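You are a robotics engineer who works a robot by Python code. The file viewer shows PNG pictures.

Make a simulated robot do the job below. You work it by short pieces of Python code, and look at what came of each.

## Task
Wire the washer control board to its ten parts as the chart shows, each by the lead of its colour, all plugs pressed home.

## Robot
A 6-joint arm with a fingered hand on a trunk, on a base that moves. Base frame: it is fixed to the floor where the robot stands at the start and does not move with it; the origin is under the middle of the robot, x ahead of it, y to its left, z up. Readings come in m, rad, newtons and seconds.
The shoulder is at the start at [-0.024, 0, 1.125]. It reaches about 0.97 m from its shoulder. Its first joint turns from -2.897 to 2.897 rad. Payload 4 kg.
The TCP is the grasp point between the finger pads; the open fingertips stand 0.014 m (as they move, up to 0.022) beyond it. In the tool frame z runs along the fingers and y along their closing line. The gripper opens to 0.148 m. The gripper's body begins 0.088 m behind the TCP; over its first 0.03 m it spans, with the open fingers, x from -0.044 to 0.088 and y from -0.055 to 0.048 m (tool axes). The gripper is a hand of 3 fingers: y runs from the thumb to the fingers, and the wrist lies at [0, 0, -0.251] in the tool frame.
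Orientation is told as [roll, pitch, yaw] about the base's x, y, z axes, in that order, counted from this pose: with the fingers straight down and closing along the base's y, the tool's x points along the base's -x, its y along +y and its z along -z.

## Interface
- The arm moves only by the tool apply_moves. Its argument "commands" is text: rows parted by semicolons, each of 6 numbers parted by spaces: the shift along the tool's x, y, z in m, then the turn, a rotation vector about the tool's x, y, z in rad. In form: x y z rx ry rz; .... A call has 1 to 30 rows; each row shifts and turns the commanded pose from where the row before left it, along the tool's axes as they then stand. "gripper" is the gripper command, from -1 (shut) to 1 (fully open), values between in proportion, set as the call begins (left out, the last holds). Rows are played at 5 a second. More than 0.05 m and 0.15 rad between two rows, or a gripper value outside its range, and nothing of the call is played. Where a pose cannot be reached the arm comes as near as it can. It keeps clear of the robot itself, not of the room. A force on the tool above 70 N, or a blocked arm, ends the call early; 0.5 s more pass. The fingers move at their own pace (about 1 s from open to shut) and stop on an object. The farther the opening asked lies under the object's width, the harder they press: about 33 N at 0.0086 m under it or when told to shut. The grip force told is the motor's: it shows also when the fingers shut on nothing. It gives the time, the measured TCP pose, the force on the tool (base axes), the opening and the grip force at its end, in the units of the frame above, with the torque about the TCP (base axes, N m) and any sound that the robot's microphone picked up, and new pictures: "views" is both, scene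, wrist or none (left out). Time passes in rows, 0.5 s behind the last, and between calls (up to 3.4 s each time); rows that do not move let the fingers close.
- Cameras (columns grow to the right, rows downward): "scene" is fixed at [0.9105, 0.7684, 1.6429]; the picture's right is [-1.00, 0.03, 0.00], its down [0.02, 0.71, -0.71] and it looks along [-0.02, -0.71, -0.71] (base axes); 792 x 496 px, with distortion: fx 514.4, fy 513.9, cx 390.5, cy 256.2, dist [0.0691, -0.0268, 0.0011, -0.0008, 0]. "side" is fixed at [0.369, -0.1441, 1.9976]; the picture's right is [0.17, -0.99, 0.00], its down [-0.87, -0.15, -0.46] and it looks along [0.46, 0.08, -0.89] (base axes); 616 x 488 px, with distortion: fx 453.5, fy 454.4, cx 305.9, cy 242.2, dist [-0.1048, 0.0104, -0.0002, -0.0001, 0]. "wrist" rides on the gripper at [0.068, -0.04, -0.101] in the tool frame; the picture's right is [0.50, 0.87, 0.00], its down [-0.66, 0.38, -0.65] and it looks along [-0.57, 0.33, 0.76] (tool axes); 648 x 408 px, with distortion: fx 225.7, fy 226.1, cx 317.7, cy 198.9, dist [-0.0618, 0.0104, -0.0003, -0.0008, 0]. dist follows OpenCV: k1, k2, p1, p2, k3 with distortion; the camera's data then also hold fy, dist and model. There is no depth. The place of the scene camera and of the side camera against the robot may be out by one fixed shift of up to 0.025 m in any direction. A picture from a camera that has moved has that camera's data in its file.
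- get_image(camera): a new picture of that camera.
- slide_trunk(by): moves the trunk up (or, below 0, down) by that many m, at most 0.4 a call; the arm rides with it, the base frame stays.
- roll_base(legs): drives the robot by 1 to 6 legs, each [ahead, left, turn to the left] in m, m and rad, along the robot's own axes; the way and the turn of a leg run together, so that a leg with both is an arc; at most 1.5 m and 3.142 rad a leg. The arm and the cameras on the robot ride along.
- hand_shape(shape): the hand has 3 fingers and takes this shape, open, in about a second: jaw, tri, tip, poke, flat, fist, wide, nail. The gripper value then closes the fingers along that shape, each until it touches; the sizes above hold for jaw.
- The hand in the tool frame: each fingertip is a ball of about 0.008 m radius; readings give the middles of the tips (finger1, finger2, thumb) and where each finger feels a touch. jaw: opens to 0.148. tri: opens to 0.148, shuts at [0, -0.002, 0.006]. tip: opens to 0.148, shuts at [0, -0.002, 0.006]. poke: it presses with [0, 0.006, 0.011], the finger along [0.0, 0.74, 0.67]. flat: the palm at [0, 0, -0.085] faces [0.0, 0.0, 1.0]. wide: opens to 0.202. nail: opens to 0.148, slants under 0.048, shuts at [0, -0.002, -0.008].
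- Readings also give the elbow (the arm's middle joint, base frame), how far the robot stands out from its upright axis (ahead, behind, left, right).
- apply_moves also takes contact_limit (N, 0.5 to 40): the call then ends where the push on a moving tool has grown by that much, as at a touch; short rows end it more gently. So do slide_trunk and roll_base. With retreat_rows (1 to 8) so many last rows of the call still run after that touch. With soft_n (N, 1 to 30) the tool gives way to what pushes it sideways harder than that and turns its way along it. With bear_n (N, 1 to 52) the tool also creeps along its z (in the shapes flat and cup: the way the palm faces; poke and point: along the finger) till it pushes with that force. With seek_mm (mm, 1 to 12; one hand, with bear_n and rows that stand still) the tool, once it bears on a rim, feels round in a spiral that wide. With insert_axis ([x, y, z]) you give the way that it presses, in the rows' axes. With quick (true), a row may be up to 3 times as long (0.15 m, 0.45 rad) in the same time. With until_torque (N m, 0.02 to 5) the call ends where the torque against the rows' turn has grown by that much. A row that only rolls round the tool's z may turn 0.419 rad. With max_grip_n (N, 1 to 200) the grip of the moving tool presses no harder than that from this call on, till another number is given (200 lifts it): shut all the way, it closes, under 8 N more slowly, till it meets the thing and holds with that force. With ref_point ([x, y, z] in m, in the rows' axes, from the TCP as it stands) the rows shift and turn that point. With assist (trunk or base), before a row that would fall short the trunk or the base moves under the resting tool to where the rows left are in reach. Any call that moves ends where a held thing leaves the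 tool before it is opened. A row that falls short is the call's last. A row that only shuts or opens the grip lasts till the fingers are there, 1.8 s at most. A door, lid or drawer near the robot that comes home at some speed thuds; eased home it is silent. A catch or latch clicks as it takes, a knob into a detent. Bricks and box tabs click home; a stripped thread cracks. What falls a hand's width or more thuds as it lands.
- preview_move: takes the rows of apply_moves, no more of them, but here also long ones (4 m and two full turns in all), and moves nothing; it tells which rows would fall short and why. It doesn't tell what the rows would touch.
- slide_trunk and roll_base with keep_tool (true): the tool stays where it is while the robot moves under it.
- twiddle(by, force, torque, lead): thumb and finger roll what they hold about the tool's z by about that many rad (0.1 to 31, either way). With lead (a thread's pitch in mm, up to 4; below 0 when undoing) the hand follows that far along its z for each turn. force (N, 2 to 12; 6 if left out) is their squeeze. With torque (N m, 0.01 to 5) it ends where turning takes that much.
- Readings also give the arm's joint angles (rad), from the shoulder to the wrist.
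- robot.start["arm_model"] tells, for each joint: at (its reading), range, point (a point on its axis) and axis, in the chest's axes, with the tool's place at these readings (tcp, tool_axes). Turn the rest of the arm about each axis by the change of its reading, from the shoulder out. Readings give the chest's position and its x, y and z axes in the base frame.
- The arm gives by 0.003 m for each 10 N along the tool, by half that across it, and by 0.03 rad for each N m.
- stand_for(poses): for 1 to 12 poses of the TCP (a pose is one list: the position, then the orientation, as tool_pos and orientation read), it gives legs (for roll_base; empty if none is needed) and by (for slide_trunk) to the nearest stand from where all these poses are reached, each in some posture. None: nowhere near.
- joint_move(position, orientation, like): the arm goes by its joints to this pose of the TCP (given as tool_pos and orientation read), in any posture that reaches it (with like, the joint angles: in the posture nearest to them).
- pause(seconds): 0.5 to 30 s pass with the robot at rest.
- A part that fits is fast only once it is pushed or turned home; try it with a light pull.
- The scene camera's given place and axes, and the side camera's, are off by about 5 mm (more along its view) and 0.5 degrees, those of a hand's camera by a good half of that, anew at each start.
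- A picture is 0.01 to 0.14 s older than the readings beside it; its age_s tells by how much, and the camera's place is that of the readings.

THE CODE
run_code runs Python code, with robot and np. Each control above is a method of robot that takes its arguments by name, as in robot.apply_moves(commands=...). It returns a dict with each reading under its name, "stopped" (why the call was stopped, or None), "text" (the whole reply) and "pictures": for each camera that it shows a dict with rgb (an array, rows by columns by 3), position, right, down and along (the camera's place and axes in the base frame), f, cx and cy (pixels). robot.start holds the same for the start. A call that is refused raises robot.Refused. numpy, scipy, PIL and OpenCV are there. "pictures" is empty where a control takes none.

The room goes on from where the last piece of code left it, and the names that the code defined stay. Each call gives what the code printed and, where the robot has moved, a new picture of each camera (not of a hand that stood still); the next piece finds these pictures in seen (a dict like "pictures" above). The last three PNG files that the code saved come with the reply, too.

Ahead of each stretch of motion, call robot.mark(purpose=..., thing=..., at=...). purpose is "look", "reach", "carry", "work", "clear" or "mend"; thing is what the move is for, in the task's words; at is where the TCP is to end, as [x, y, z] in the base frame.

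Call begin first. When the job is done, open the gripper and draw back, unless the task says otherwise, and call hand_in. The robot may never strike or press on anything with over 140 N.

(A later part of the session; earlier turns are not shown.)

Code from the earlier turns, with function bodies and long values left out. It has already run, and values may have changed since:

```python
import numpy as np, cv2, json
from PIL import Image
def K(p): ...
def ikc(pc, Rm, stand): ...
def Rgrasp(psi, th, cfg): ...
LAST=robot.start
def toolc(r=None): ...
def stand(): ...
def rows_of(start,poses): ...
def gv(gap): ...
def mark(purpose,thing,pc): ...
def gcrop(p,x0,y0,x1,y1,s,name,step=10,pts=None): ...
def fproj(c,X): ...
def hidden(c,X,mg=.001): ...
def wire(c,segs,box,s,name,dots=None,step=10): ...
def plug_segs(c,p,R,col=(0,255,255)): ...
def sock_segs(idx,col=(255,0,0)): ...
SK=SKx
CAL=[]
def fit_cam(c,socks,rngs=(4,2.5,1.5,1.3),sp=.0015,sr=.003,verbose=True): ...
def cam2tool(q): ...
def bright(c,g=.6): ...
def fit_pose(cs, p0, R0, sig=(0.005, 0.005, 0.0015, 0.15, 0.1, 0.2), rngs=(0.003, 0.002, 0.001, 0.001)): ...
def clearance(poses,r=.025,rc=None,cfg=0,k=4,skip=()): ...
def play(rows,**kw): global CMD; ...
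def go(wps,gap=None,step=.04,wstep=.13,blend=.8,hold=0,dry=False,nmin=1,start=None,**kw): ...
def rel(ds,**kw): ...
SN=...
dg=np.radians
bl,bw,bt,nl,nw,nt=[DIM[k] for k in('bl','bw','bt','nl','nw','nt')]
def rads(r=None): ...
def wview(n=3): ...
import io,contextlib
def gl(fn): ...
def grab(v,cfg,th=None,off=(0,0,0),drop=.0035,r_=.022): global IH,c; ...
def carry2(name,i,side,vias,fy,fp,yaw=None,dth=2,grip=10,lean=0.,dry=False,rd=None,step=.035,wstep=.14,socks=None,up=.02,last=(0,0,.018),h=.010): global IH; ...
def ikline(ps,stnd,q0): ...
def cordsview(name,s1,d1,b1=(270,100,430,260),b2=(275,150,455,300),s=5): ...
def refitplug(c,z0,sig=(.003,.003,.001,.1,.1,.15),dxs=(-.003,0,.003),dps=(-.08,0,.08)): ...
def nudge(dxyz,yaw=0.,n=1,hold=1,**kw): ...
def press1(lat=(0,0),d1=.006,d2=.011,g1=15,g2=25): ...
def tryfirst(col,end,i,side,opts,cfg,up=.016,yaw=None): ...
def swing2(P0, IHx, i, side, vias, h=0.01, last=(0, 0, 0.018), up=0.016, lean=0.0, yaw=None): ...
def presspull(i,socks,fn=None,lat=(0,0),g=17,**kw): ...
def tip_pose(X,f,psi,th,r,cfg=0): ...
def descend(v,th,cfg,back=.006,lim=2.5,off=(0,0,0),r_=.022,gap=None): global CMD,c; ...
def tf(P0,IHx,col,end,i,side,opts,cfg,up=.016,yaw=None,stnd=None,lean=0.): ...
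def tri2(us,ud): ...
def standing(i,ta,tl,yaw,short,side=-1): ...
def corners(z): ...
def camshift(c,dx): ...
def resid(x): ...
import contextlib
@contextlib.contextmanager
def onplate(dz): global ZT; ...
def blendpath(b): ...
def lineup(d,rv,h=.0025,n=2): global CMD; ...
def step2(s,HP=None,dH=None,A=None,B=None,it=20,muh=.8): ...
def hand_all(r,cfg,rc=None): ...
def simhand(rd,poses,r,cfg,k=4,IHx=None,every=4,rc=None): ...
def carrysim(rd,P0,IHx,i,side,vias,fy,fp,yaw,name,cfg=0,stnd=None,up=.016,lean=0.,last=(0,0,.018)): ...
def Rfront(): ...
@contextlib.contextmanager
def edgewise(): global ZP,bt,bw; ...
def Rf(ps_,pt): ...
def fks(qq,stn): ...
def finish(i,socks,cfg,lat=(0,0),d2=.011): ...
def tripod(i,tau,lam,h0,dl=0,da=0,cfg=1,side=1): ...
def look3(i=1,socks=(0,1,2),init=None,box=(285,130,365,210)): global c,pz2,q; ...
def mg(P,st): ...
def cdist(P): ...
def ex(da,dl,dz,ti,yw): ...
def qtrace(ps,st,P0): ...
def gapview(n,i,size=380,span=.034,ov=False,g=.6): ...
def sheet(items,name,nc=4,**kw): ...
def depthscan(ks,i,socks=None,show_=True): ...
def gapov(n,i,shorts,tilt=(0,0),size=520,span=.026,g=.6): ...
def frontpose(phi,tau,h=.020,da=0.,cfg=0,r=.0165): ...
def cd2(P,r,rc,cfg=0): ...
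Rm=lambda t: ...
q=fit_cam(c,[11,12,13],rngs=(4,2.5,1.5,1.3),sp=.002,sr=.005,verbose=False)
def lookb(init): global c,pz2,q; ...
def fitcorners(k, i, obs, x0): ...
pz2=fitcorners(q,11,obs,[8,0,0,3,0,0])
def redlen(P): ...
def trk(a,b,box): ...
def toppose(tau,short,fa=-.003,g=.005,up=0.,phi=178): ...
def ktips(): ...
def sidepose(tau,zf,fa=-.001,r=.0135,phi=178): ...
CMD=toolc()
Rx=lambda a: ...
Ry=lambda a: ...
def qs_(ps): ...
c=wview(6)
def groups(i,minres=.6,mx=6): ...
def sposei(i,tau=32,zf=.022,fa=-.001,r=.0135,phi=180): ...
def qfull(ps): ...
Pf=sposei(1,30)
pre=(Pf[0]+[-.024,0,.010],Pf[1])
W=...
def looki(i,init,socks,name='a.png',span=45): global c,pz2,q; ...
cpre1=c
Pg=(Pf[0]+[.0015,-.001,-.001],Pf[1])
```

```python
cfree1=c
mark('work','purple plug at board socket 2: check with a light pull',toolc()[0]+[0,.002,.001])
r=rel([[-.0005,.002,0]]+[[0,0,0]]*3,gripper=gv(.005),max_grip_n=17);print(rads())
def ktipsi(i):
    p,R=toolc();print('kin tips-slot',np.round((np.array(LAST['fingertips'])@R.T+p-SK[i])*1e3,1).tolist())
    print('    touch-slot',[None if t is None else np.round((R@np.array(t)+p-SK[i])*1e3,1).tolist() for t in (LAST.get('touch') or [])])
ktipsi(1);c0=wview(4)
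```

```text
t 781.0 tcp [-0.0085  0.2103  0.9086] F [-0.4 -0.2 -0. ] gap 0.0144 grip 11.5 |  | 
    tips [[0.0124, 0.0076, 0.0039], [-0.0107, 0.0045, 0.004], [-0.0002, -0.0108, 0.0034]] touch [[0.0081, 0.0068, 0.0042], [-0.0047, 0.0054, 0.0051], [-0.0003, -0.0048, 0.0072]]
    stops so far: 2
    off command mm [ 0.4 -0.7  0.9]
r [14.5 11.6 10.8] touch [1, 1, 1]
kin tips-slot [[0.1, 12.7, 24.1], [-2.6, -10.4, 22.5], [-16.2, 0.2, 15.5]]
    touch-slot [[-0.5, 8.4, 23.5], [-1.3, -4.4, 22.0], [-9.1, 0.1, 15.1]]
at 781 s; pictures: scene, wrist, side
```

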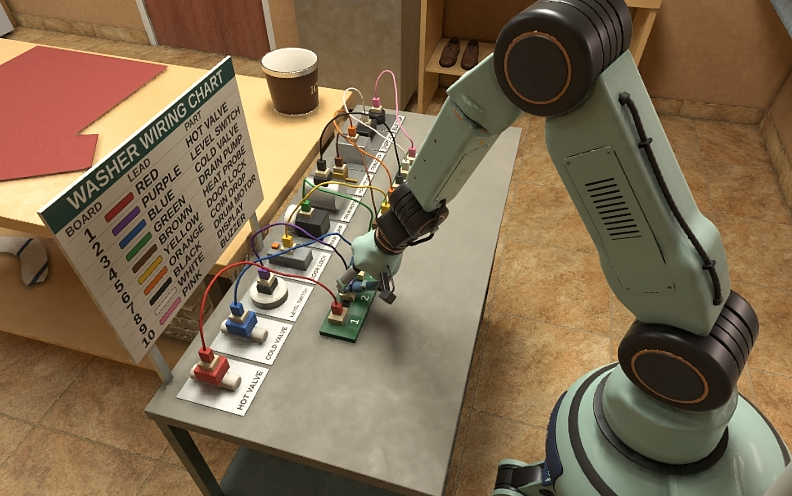

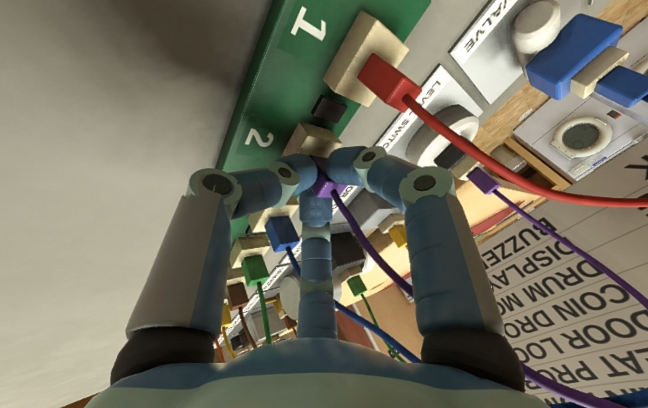

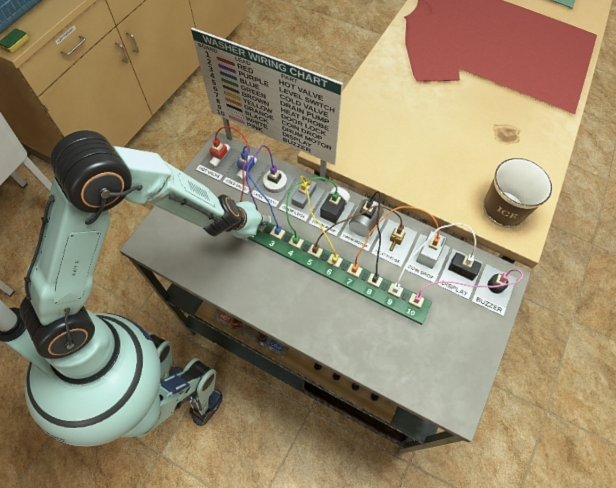

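```python
r=rel([[0,.0005,.0035],[0,0,0],[0,0,0],[0,0,0]],contact_limit=5.5);print(rads());ktipsi(1)
c=wview(4)
try: print('socket',trk(c0,c,(290,120,345,148)),'plug top',trk(c0,c,(322,178,348,196)))
except Exception as e: print(e)
box=(275,120,360,205);Image.fromarray(np.hstack([gcrop(dict(x,rgb=bright(x,.7)),*box,8,None,10) for x in(c0,c)])).save('a.png')
```

```text
t 782.5 tcp [-0.0086  0.2099  0.9097] F [-0.7 -1.  -5.4] gap 0.0131 grip 17.0 | stopped in row 4: the force on the tool changed by as much as was aske | 
    tips [[0.013, 0.0057, 0.004], [-0.0107, 0.0039, 0.0042], [0.0006, -0.0081, 0.0037]] touch [[0.0076, 0.0061, 0.0037], [-0.0054, 0.0039, 0.0046], [-0.0003, -0.0041, 0.0066]]
    stops so far: 2
    off command mm [0. 0. 0.]
r [14.2 11.4  8.1] touch [1, 1, 1]
kin tips-slot [[-1.7, 12.9, 24.2], [-3.2, -10.8, 23.1], [-13.8, 0.5, 17.6]]
    touch-slot [[-1.5, 7.5, 24.6], [-3.0, -5.5, 22.8], [-8.9, -0.4, 17.1]]
socket [-0.64 -0.35  0.99] plug top [-0.02 -0.32  0.97]
at 782 s; pictures: scene, wrist, side, a.png
```

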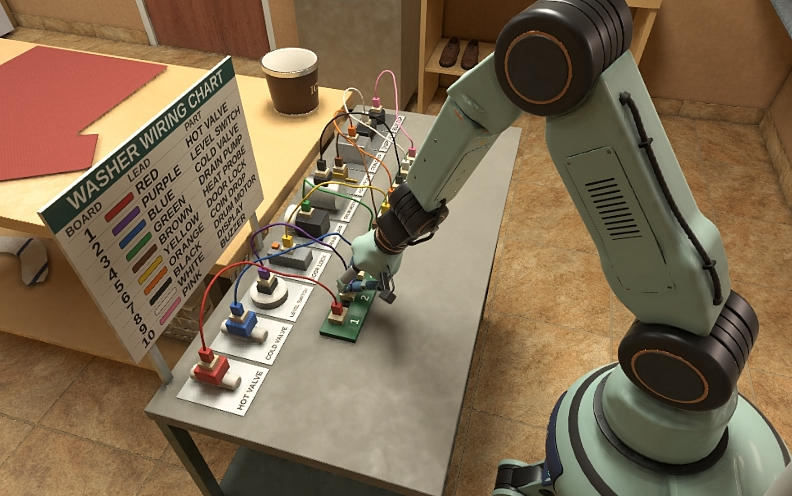

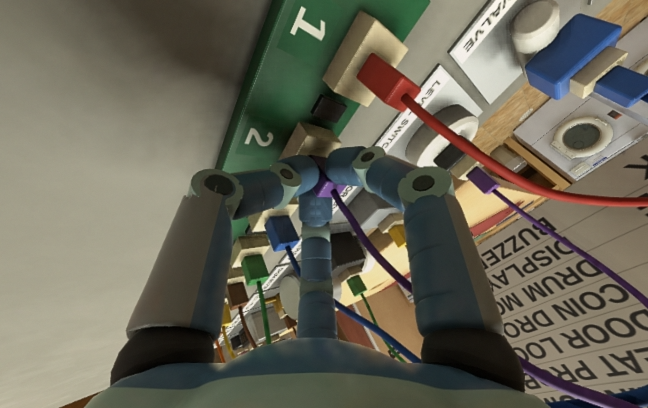

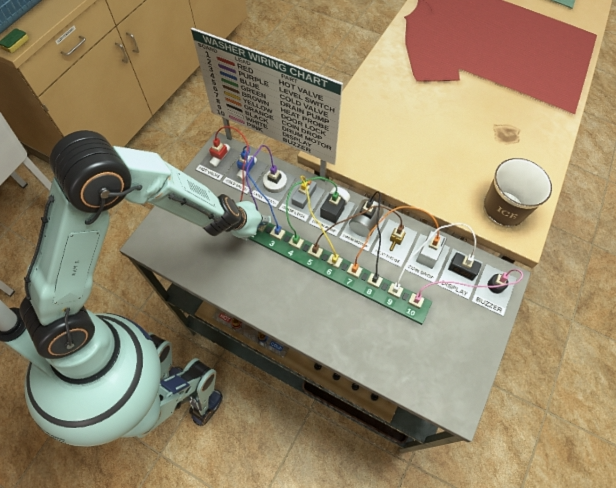

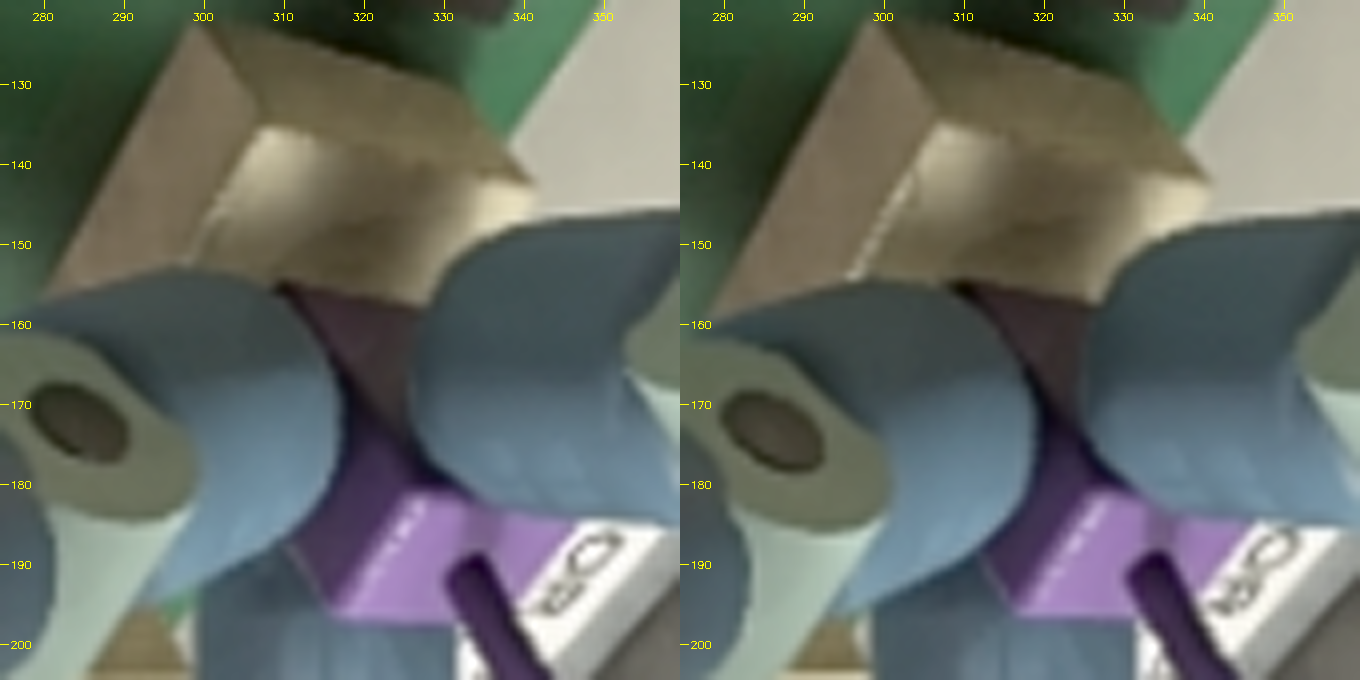

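```python
mark('work','purple plug: press it home in board socket 2',toolc()[0]-[0,0,.005])
r=rel([[0,0,-.003],[0,-.0005,-.0035],[0,0,-.0035],[0,0,0],[0,0,0]],contact_limit=26,gripper=gv(.004),max_grip_n=22);print(rads());ktipsi(1)
c=wview(4)
try: print('socket',trk(c0,c,(290,120,345,148)),'plug top',trk(c0,c,(322,178,348,196)))
except Exception as e: print(e)
Image.fromarray(np.hstack([gcrop(dict(x,rgb=bright(x,.7)),*box,8,None,10) for x in(c0,c)])).save('a.png')
```

```text
t 783.7 tcp [-0.0079  0.2106  0.9032] F [-3.5 -1.9 11.9] gap 0.0145 grip 21.9 |  | 
    tips [[0.0127, 0.0066, 0.0042], [-0.0102, 0.0051, 0.0038], [0.0008, -0.0063, 0.0025]] touch [[0.0073, 0.0068, 0.0043], [-0.0061, 0.005, 0.0036], [-0.0004, -0.0015, 0.005]]
    stops so far: 2
    off command mm [0.7 1.3 3.5]
r [14.3 11.4  6.4] touch [1, 1, 1]
kin tips-slot [[-0.1, 13.3, 18.0], [-1.6, -9.6, 17.6], [-12.1, 1.4, 13.0]]
    touch-slot [[0.1, 7.9, 18.0], [-1.8, -5.5, 17.7], [-6.7, 0.2, 13.3]]
socket [4.29 3.24 0.92] plug top [2.3  3.48 0.93]
at 784 s; pictures: scene, wrist, side, a.png
```

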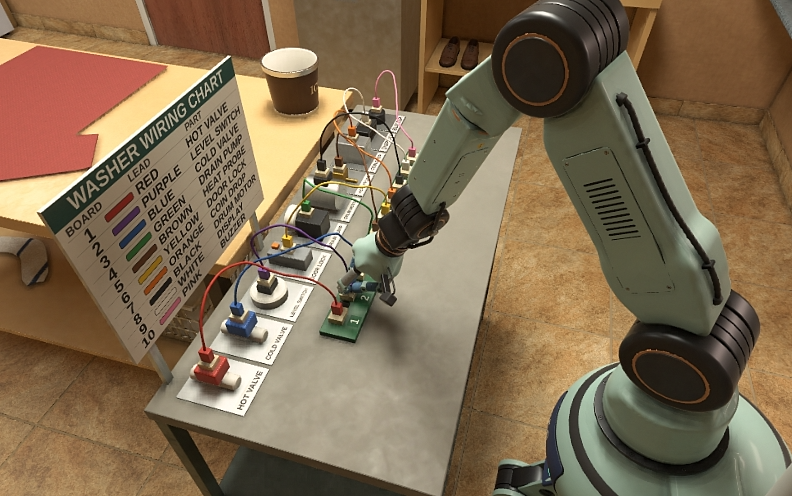

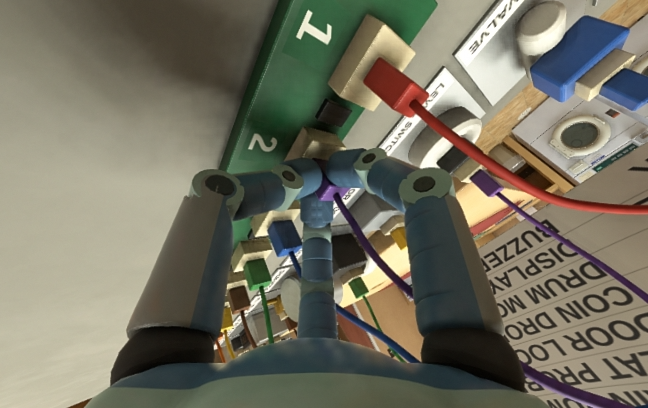

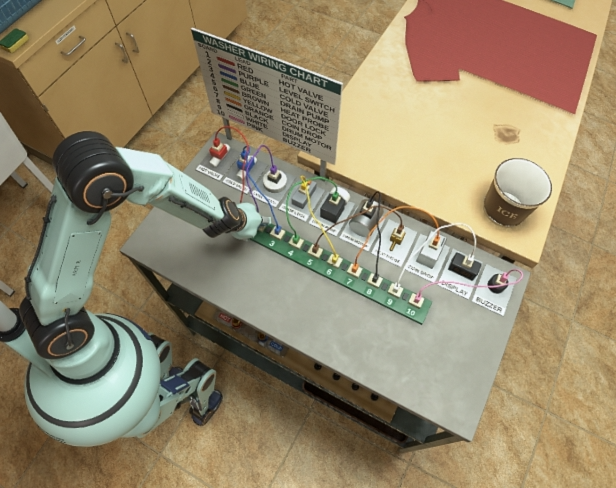

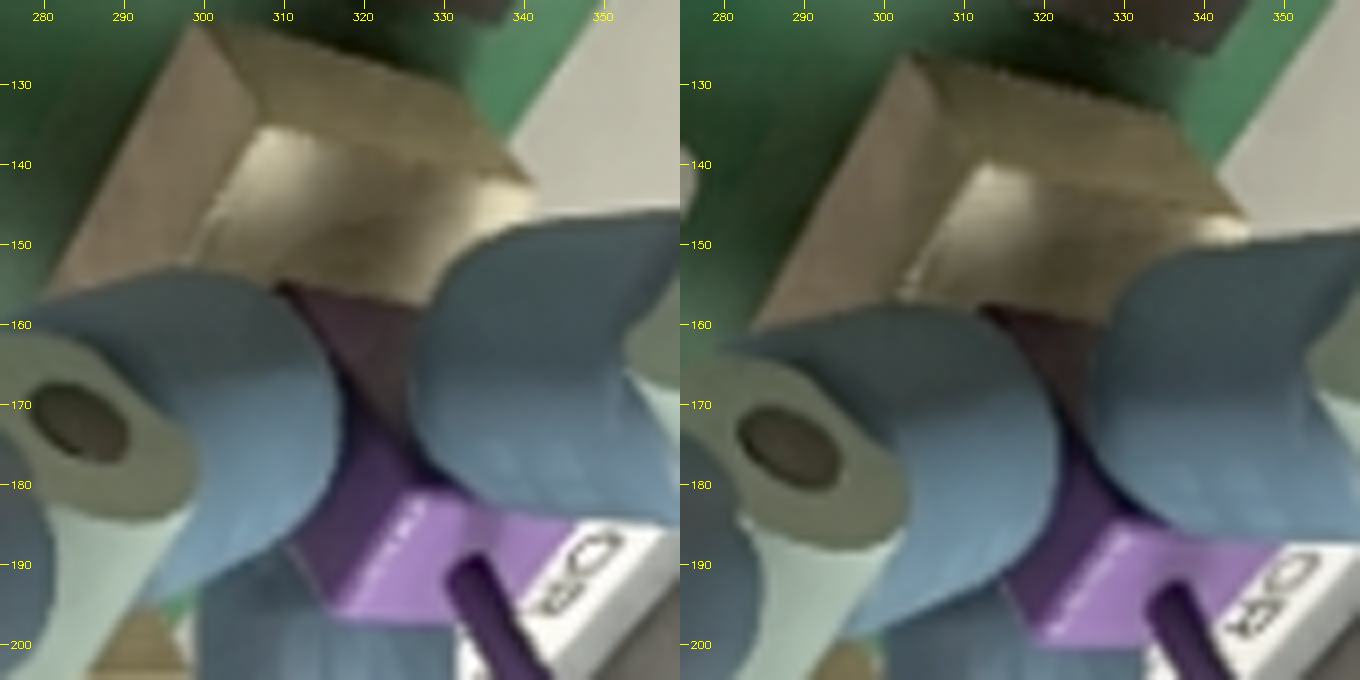

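```python
c1_=c
r=rel([[-.0005,-.0005,-.003],[0,0,0],[0,0,0]],contact_limit=14);print(rads());ktipsi(1)
c=wview(4)
try: print('socket',trk(c1_,c,(296,128,345,152)),'plug top',trk(c1_,c,(324,182,348,199)))
except Exception as e: print(e)
Image.fromarray(np.hstack([gcrop(dict(x,rgb=bright(x,.7)),*box,8,None,10) for x in(c1_,c)])).save('a.png')
```

```text
t 784.5 tcp [-0.0092  0.209   0.9029] F [-3.7 -1.6 16.6] gap 0.0145 grip 22.2 |  | 
    tips [[0.0123, 0.0079, 0.003], [-0.0112, 0.006, 0.0037], [0.0001, -0.0067, 0.0023]] touch [[0.0067, 0.0082, 0.0036], [-0.006, 0.0057, 0.0036], [-0.0004, -0.0005, 0.004]]
    stops so far: 2
    off command mm [-0.1  0.2  6.2]
r [14.6 12.7  6.7] touch [1, 1, 1]
kin tips-slot [[-0.8, 11.3, 19.4], [-2.2, -12.2, 17.9], [-13.8, -0.8, 12.7]]
    touch-slot [[-0.3, 5.7, 19.1], [-2.5, -7.0, 17.8], [-7.6, -1.4, 14.3]]
socket [2.14 0.95 0.96] plug top [1.82 1.66 0.91]
at 785 s; pictures: scene, wrist, side, a.png
```

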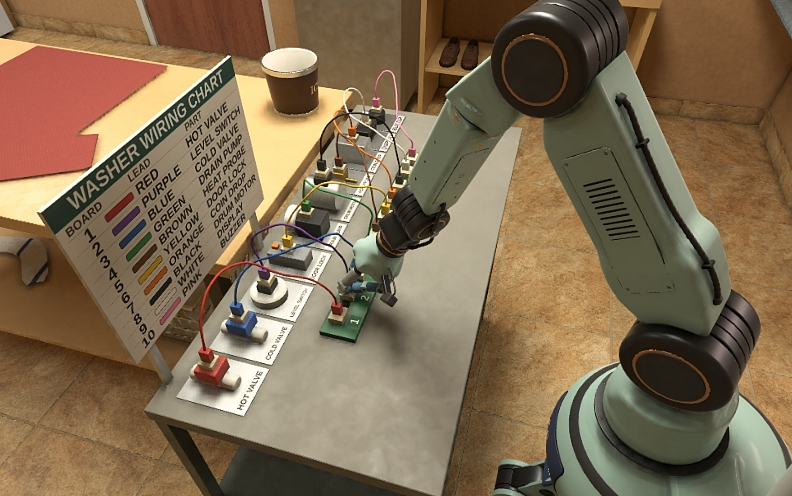

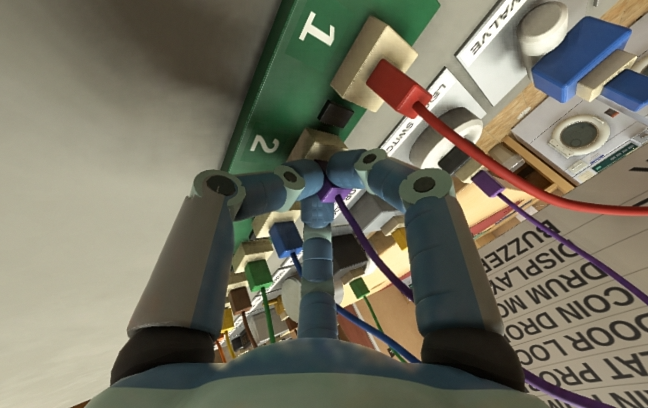

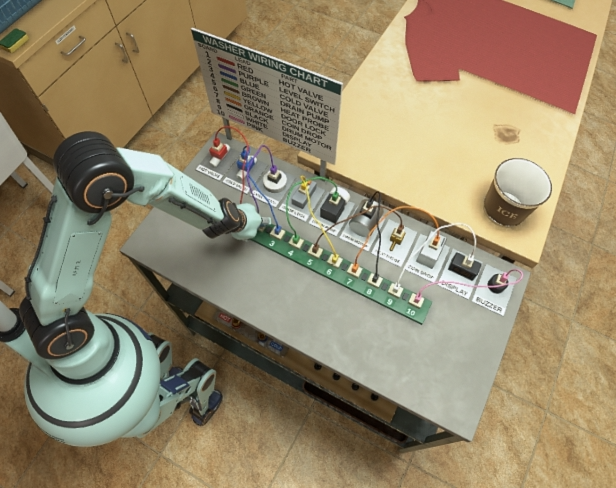

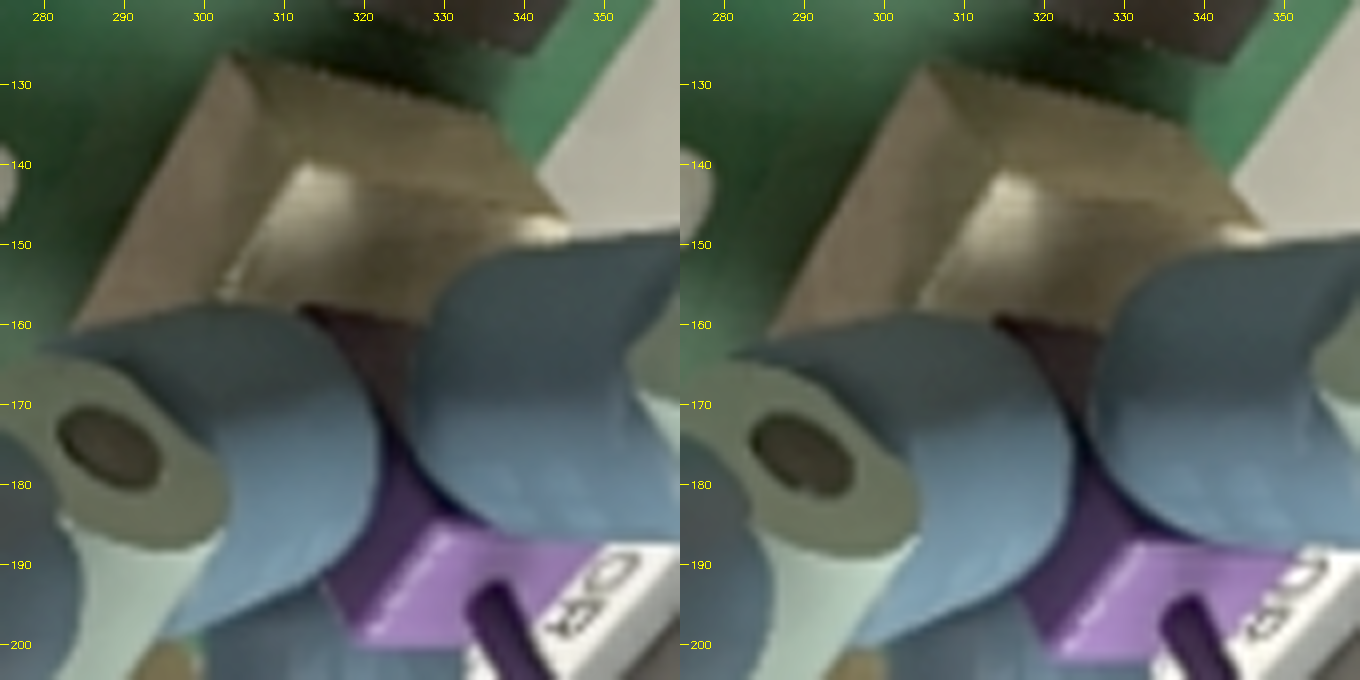

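```python
mark('clear','purple plug at board socket 2',toolc()[0]+[-.002,0,.005])
r=rel([[-.0005,0,.003],[-.0005,0,.003],[0,0,.0025],[0,0,.0025]],gripper=gv(.024),max_grip_n=200);print(rads())
looki(1,standing(1,0,0,0,.0014),[0,1,2,3])
```

```text
t 785.6 tcp [-0.0094  0.211   0.9072] F [-0.2 -0.1 -0.4] gap 0.0213 grip 0.2 |  | 
    stops so far: 2
    off command mm [ 0.7  2.1 -0.5]
r [16.4 16.  10.1] touch []
cam tips-slot [[-0.2, 14.8, 22.5], [-0.6, -12.8, 20.3], [-17.9, 1.8, 14.6]]
kin tips-slot [[0.4, 14.6, 23.8], [-0.0, -13.0, 21.6], [-17.3, 1.6, 15.9]]
pose [-0.      0.2103  0.037 ] nose dir [-0.0065 -0.0026 -1.    ] psi -2.764 width dir [ 0.9999 -0.011  -0.0065] rms 0.49
nose [-0.2  0.2 -9.1] short 0.3 tilt [0.4 0.1]
at 786 s; pictures: scene, wrist, side, a.png
```

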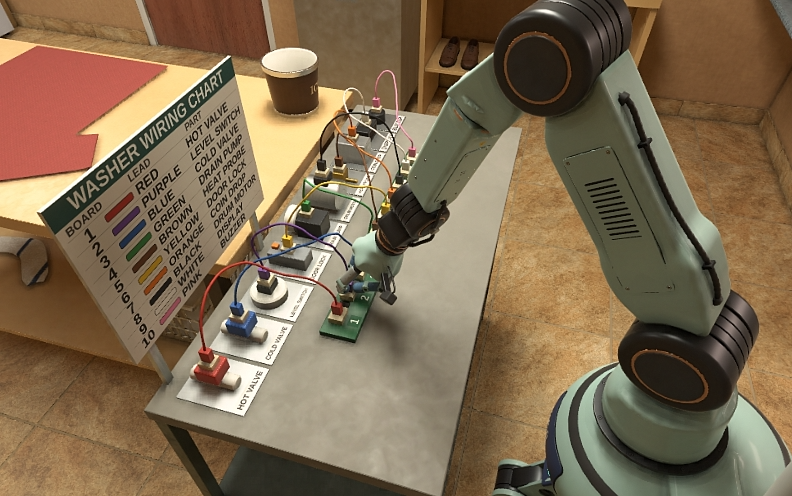

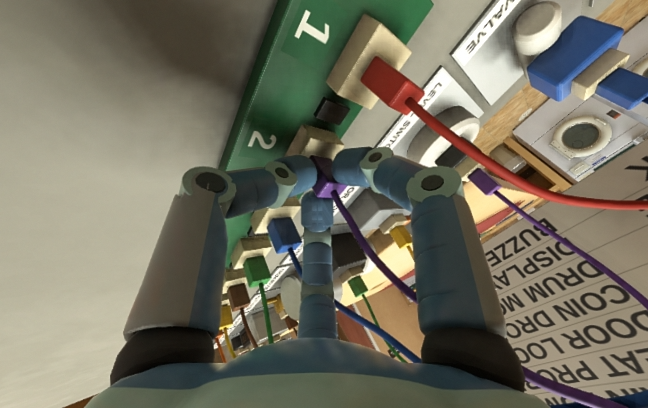

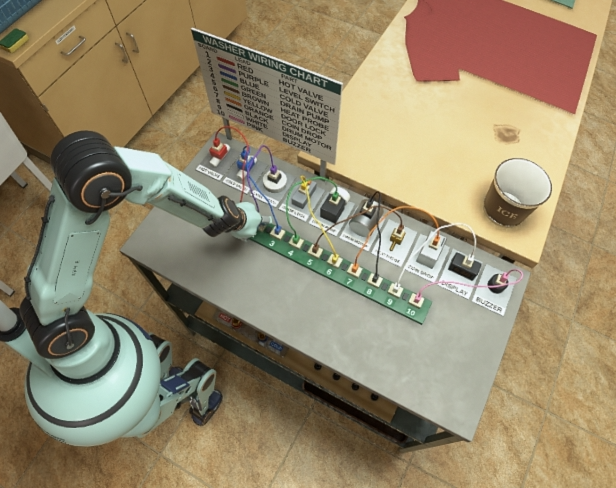

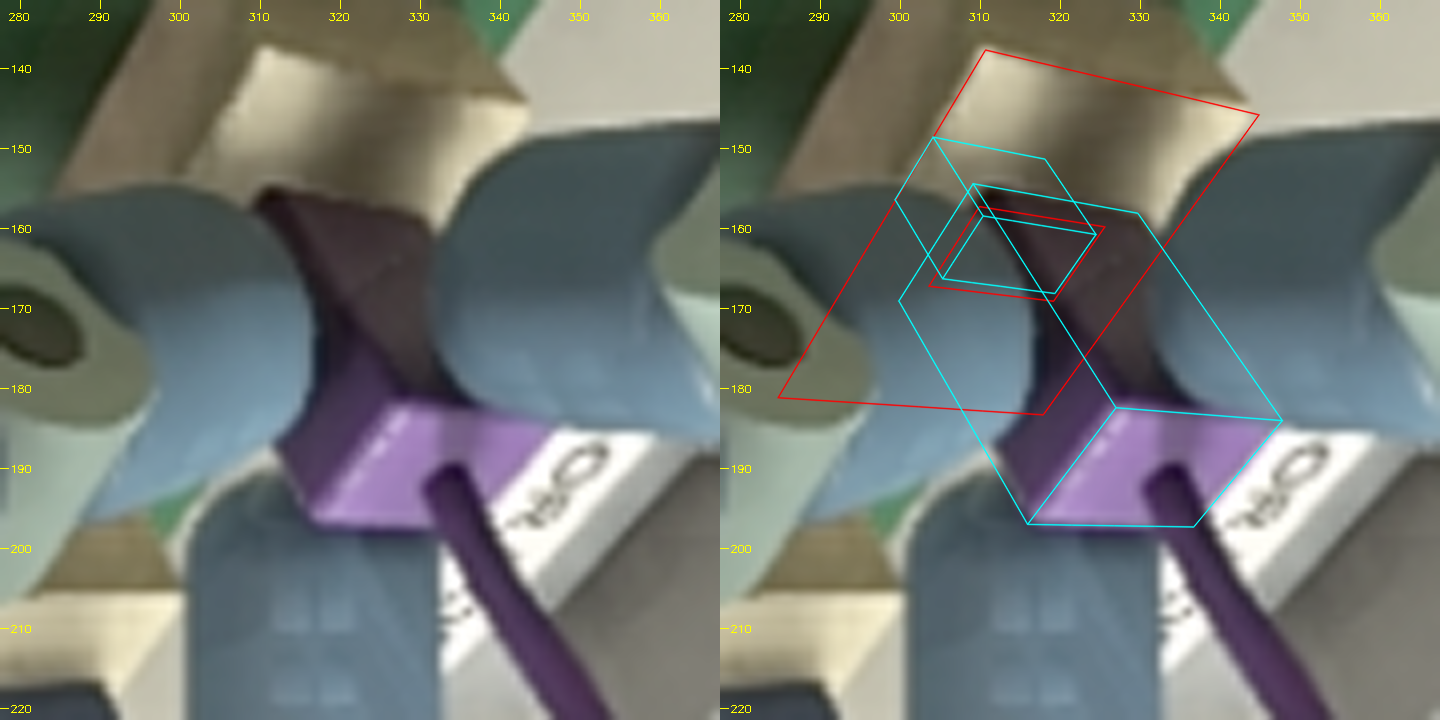

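```python
cpur=c
def depth2(ks,i,socks,init=.0015):
    qs=[fit_cam(fit_cam(k,socks,rngs=(4,2.5,1.5,1.3),sp=.002,sr=.005,verbose=False),[i],rngs=(1.5,1.3),sp=.001,sr=.001,verbose=False) for k in ks]
    with contextlib.redirect_stdout(io.StringIO()):
        z=fit_pose(qs,*standing(i,0,0,0,init),sig=(.0005,.0005,.002,.1,.08,.08),rngs=(.002,.0015,.001,.001))
    n_=z[0]+z[1][:,0]*(bl/2+nl)-SK[i];print('%-16s'%SN[i],'nose',np.round(n_[:2]*1e3,1),'short %.1f'%((n_[2]+nl)*1e3),'tilt',np.round(np.degrees(-z[1][:2,0]),1));return qs,z
for i in (0,2,3,4):
    for ks_ in ([cpre1],[cfree1],[cpur],[cpre1,cfree1,cpur]):
        try: _=depth2(ks_,i,[0,1,2,3])
        except Exception as e: print(i,e)
_=depth2([cpur,CAL[287],CAL[288]],0,[0,1])
Image.fromarray(np.vstack([gapov(cfree1,i,[.0005,.002],size=420) for i in (0,2,3)])).save('a.png')
```

```text
board socket 1   nose [-1.3  0.2] short 2.6 tilt [1.7 0.5]
board socket 1   nose [-0.7 -0.1] short 3.4 tilt [-0.8  1.2]
board socket 1   nose [-0.8  0.6] short 3.3 tilt [-0.7  0. ]
board socket 1   nose [-2.9  0.6] short 4.1 tilt [1.2 0.1]
board socket 3   nose [-0.6  1.4] short 1.8 tilt [ 2.3 -3. ]
board socket 3   nose [0.3 1.3] short 1.8 tilt [ 0.6 -3.4]
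board socket 3   nose [-0.9  1.7] short 1.7 tilt [ 3.1 -4.6]
board socket 3   nose [-0.3  1.4] short 1.6 tilt [ 2.2 -4.1]
board socket 4   nose [ 0.1 -0.1] short 1.1 tilt [0.5 0.3]
board socket 4   nose [ 0.6 -0.6] short 1.5 tilt [-1.1  2. ]
board socket 4   nose [ 0.8 -0.8] short 1.4 tilt [-1.5  2.1]
board socket 4   nose [ 0.4 -0.5] short 1.3 tilt [-0.5  1.5]
board socket 5   nose [ 0.4 -0.7] short 1.7 tilt [-0.3  2. ]
board socket 5   nose [-0.  -1.2] short 1.9 tilt [1.7 3.7]
board socket 5   nose [-0.  -0.2] short 1.7 tilt [2.2 1.2]
board socket 5   nose [ 0.4 -1. ] short 1.6 tilt [1.  2.2]
board socket 1   nose [0.1 0.3] short 1.9 tilt [1.6 0.1]
at 786 s; pictures: a.png
```

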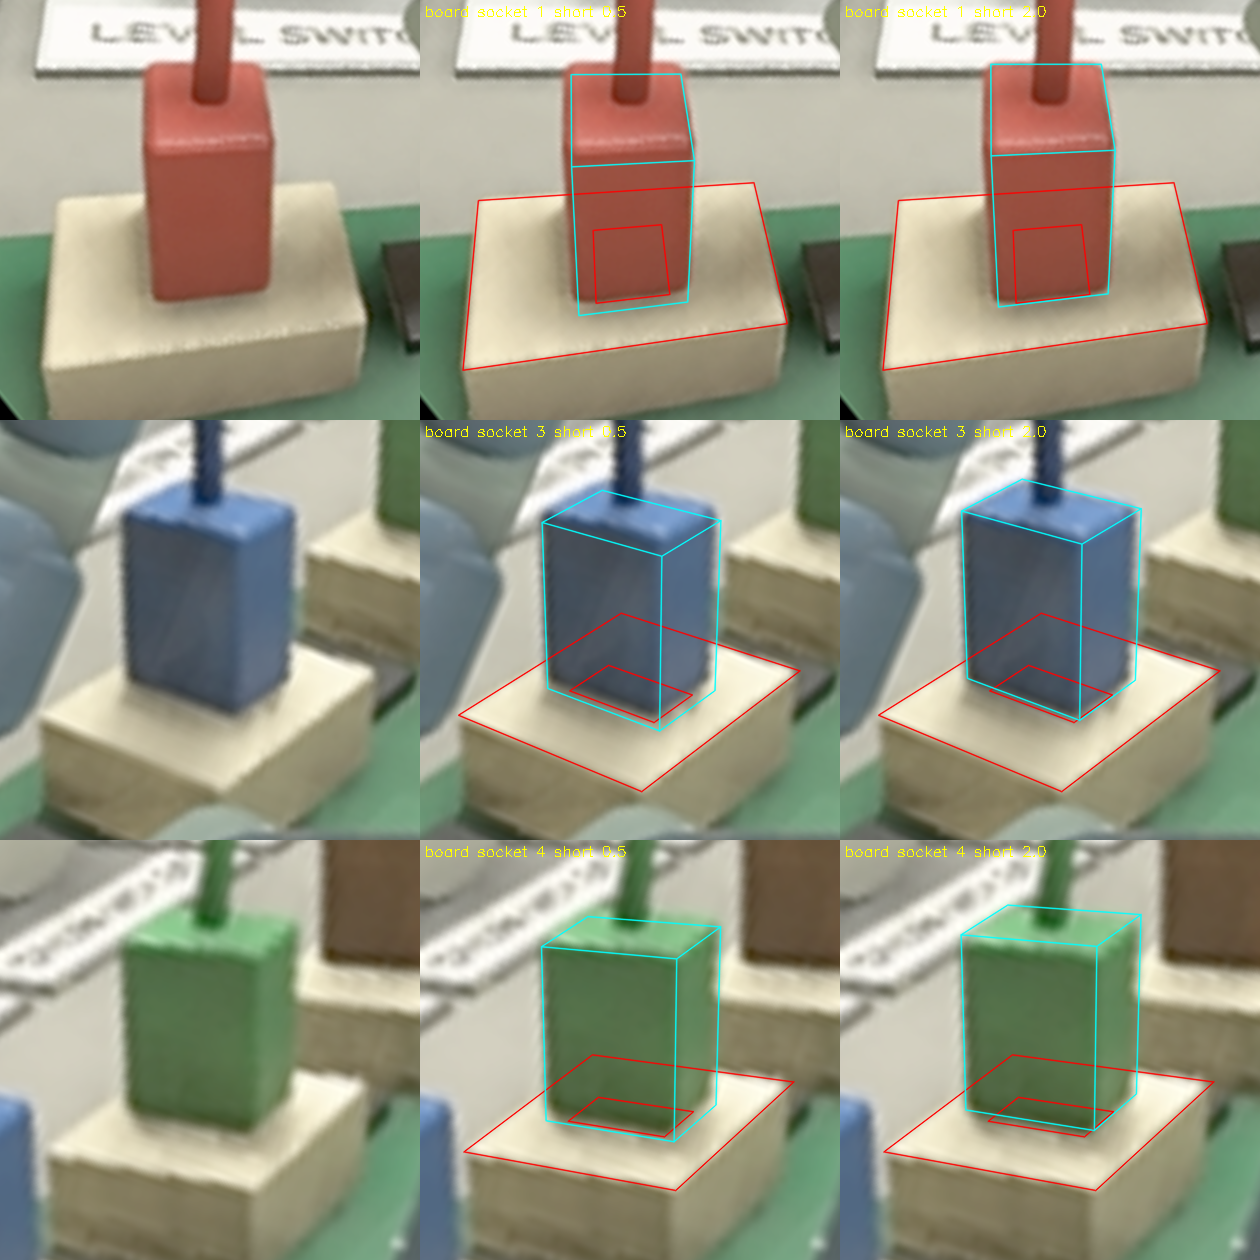

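```python
def tposei(i,short=.002,tau=30,fa=-.003,g=.006,up=.003,phi=180):
    R=Rgrasp(dg(phi),-dg(tau),0);r=.008+g/2;hgt=np.sqrt(.008**2-(r*np.sqrt(3)/2-bt/2)**2)
    return SK[i]+[fa,0,bl+short+hgt+up]-R@np.array([0,r/2,.006]),R
def camat(P):
    k=dict(CAL[-1]);p,R=cam2tool(k);Q=P[1]@R.T;k=dict(k,position=P[0]+Q@(k['position']-p),right=Q@k['right'],down=Q@k['down'],along=Q@k['along']);k['tips']=[[.0095,.0055,.006],[-.0095,.0055,.006],[0,-.011,.006]];return k
def vis(P,idx):
    k=camat(P);o={}
    for i in idx:
        X=SK[i]+np.array([[0,0,0],[0,0,.024]]);v=X[0]-k['position'];u=fproj(k,X)
        if v@k['along']<.35*np.linalg.norm(v) or (u[:,0]<10).any() or (u[:,0]>638).any() or (u[:,1]<10).any(): continue
        o[i]=(u[0].round().astype(int).tolist(),'el %d'%np.degrees(np.arcsin(-v[2]/np.linalg.norm(v))),'%.1f px/mm'%(np.linalg.norm(u[1]-u[0])/24),'hid' if hidden(k,X,.002).any() else '')
    return o
for i,sh in ((0,.0022),(2,.0017),(4,.002),(5,.003)):
    for phi in ((180,190) if i==0 else (180,)):
        P=tposei(i,sh,phi=phi);print(i,phi,np.round(P[0],3),qfull([P]),clearance([P,(P[0]-[0,0,.008],P[1])],r=.011,k=4,skip=('plug%d'%i,)));print('    ',vis(P,range(10,20)))
```

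```text
0 180 [-0.011  0.27   0.923] [[2.08, 0.18, -2.3]] [((-0.4, 0, 12), 'cord red'), ((8.2, 0, 20), 'cord purple'), ((10.9, 1, 24), 'sock0'), ((23.6, 1, 24), 'board')]
     {11: ([506, 133], 'el 14', '1.2 px/mm', ''), 12: ([416, 199], 'el 15', '0.9 px/mm', 'hid'), 13: ([358, 242], 'el 15', '0.7 px/mm', ''), 14: ([326, 284], 'el 10', '0.7 px/mm', 'hid'), 15: ([306, 328], 'el 3', '0.6 px/mm', 'hid'), 16: ([274, 317], 'el 8', '0.5 px/mm', ''), 17: ([262, 341], 'el 5', '0.5 px/mm', 'hid'), 18: ([247, 346], 'el 5', '0.4 px/mm', 'hid'), 19: ([235, 350], 'el 5', '0.4 px/mm', 'hid')}
0 190 [-0.011  0.269  0.923] [[1.71, 0.28, -2.13]] [((-1.2, 0, 12), 'cord red'), ((3.4, 0, 20), 'cord purple'), ((10.9, 1, 24), 'sock0'), ((23.6, 1, 24), 'board')]
     {10: ([590, 71], 'el 12', '1.5 px/mm', ''), 11: ([481, 159], 'el 14', '1.1 px/mm', ''), 12: ([397, 214], 'el 15', '0.9 px/mm', 'hid'), 13: ([337, 254], 'el 15', '0.7 px/mm', 'hid'), 14: ([299, 297], 'el 10', '0.7 px/mm', 'hid'), 15: ([273, 345], 'el 3', '0.7 px/mm', 'hid'), 16: ([237, 332], 'el 9', '0.5 px/mm', 'hid'), 17: ([220, 360], 'el 5', '0.5 px/mm', 'hid'), 18: ([202, 366], 'el 5', '0.5 px/mm', 'hid'), 19: ([188, 371], 'el 6', '0.4 px/mm', 'hid')}
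2 180 [-0.011  0.15   0.922] [[1.47, 0.32, -1.9]] [((0.6, 1, 0), 'cord blue'), ((4.8, 0, 21), 'cord green'), ((10.4, 1, 24), 'sock2'), ((14.3, 1, 8), 'cord purple')]
     {12: ([518, 107], 'el 16', '1.3 px/mm', ''), 13: ([425, 181], 'el 17', '0.9 px/mm', 'hid'), 14: ([374, 244], 'el 12', '0.8 px/mm', ''), 15: ([345, 303], 'el 4', '0.7 px/mm', 'hid'), 16: ([299, 294], 'el 10', '0.6 px/mm', 'hid'), 17: ([282, 326], 'el 6', '0.5 px/mm', 'hid'), 18: ([263, 333], 'el 6', '0.5 px/mm', 'hid'), 19: ([248, 340], 'el 6', '0.4 px/mm', 'hid')}
4 180 [-0.011  0.03   0.923] [[1.11, 0.48, -1.7]] [((-0.9, 1, 20), 'cord yellow'), ((0.1, 0, 12), 'cord brown'), ((9.6, 1, 8), 'cord green'), ((10.7, 1, 24), 'sock4')]
     {13: ([531, 80], 'el 18', '1.3 px/mm', ''), 14: ([449, 179], 'el 15', '1.0 px/mm', 'hid'), 15: ([403, 262], 'el 5', '0.9 px/mm', 'hid'), 16: ([334, 262], 'el 13', '0.7 px/mm', 'hid'), 17: ([310, 304], 'el 7', '0.6 px/mm', 'hid'), 18: ([283, 316], 'el 8', '0.5 px/mm', ''), 19: ([264, 325], 'el 8', '0.5 px/mm', 'hid')}
5 180 [-0.011 -0.03   0.924] [[0.98, 0.57, -1.61]] [((-1.0, 0, 0), 'cord yellow'), ((10.4, 1, 8), 'cord brown'), ((11.7, 1, 24), 'sock5'), ((13.4, 1, 20), 'cord orange')]
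     {14: ([502, 130], 'el 15', '1.2 px/mm', ''), 15: ([443, 232], 'el 6', '1.1 px/mm', 'hid'), 16: ([357, 240], 'el 15', '0.7 px/mm', ''), 17: ([328, 289], 'el 9', '0.7 px/mm', 'hid'), 18: ([296, 304], 'el 9', '0.6 px/mm', 'hid'), 19: ([274, 316], 'el 9', '0.5 px/mm', '')}
at 786 s; pictures: none, as the robot has not moved
```

```python
Pt=tposei(0,.0022,phi=188,up=.0035);Pt=(Pt[0]+[.0005,0,0],Pt[1])
mark('reach','red plug at board socket 1, to press it fully home',Pt[0])
Rm_=Rgrasp(dg(184),-dg(29),0)
W=[(np.array([-.036,.211,.918]),CMD[1]),(np.array([-.044,.24,.926]),Rm_),(np.array([-.036,.267,.928]),Pt[1]),Pt]
ps=go(W,step=.012,wstep=.07,dry=True);print(clearance(ps[:3],r=.02,k=3),clearance(ps[3:],r=.011,k=4),qfull(ps))
rows_=rows_of(CMD,ps)
r=play(rows_[:3]);r=play(rows_[3:]+[np.zeros(6)],gripper=gv(.006));print(rads())
looki(0,standing(0,0,0,0,.002),[0,1,2]);cb0=c
Image.fromarray(np.vstack([gapov(c,i,[.0005,.002],size=420) for i in (10,11)])).save('b.png');_=depth2([c],10,[10,11]);_=depth2([c],11,[10,11])
```

```text
11 rows margin 0.27 reach 0.400 jump 0.04
[((2.6, 0, 0), 'plug1'), ((7.0, 0, 0), 'cord purple'), ((10.0, 0, 20), 'cord blue')] [((-1.3, 7, 12), 'cord red'), ((0.3, 7, 24), 'plug0'), ((3.8, 7, 20), 'cord purple'), ((15.4, 0, 12), 'plug1')] [[1.82, 0.25, -2.16], [1.84, 0.26, -2.19], [1.86, 0.26, -2.21], [1.83, 0.26, -2.2], [1.81, 0.26, -2.19], [1.79, 0.27, -2.18], [1.81, 0.27, -2.21], [1.82, 0.28, -2.23], [1.81, 0.27, -2.21], [1.78, 0.26, -2.16], [1.76, 0.26, -2.14]]
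t 786.8 tcp [-0.0366  0.2142  0.9173] F [-0.1  0.4  0.3] gap 0.0233 grip 0.0 |  | 
    stops so far: 2
    off command mm [-2.1  0.7 -0.5]
t 789.1 tcp [-0.0115  0.2701  0.9229] F [-2.2 -0.1  0.7] gap 0.0059 grip 0.0 |  | 
    stops so far: 2
    off command mm [-1.3  1.2 -0.4]
r [10.9 11.  11.2] touch []
cam tips-slot [[-3.9, 12.0, 34.8], [-2.7, -7.3, 35.5], [-17.4, 0.6, 27.2]]
kin tips-slot [[-4.8, 10.4, 35.4], [-3.6, -8.9, 36.0], [-18.4, -1.1, 27.8]]
pose [0.0004 0.2706 0.0388] nose dir [-0.0514  0.0629 -0.9967] psi 2.256 width dir [ 0.998   0.0396 -0.049 ] rms 0.62
nose [-0.7  1.9 -7.2] short 2.1 tilt [ 2.9 -3.6]
the hot valve    nose [ 1.  -1.1] short 1.5 tilt [-1.4  0.3]
the cold valve   nose [-0.3  1.1] short 1.0 tilt [-0.1 -2.8]
at 789 s; pictures: scene, wrist, side, a.png, b.png
```

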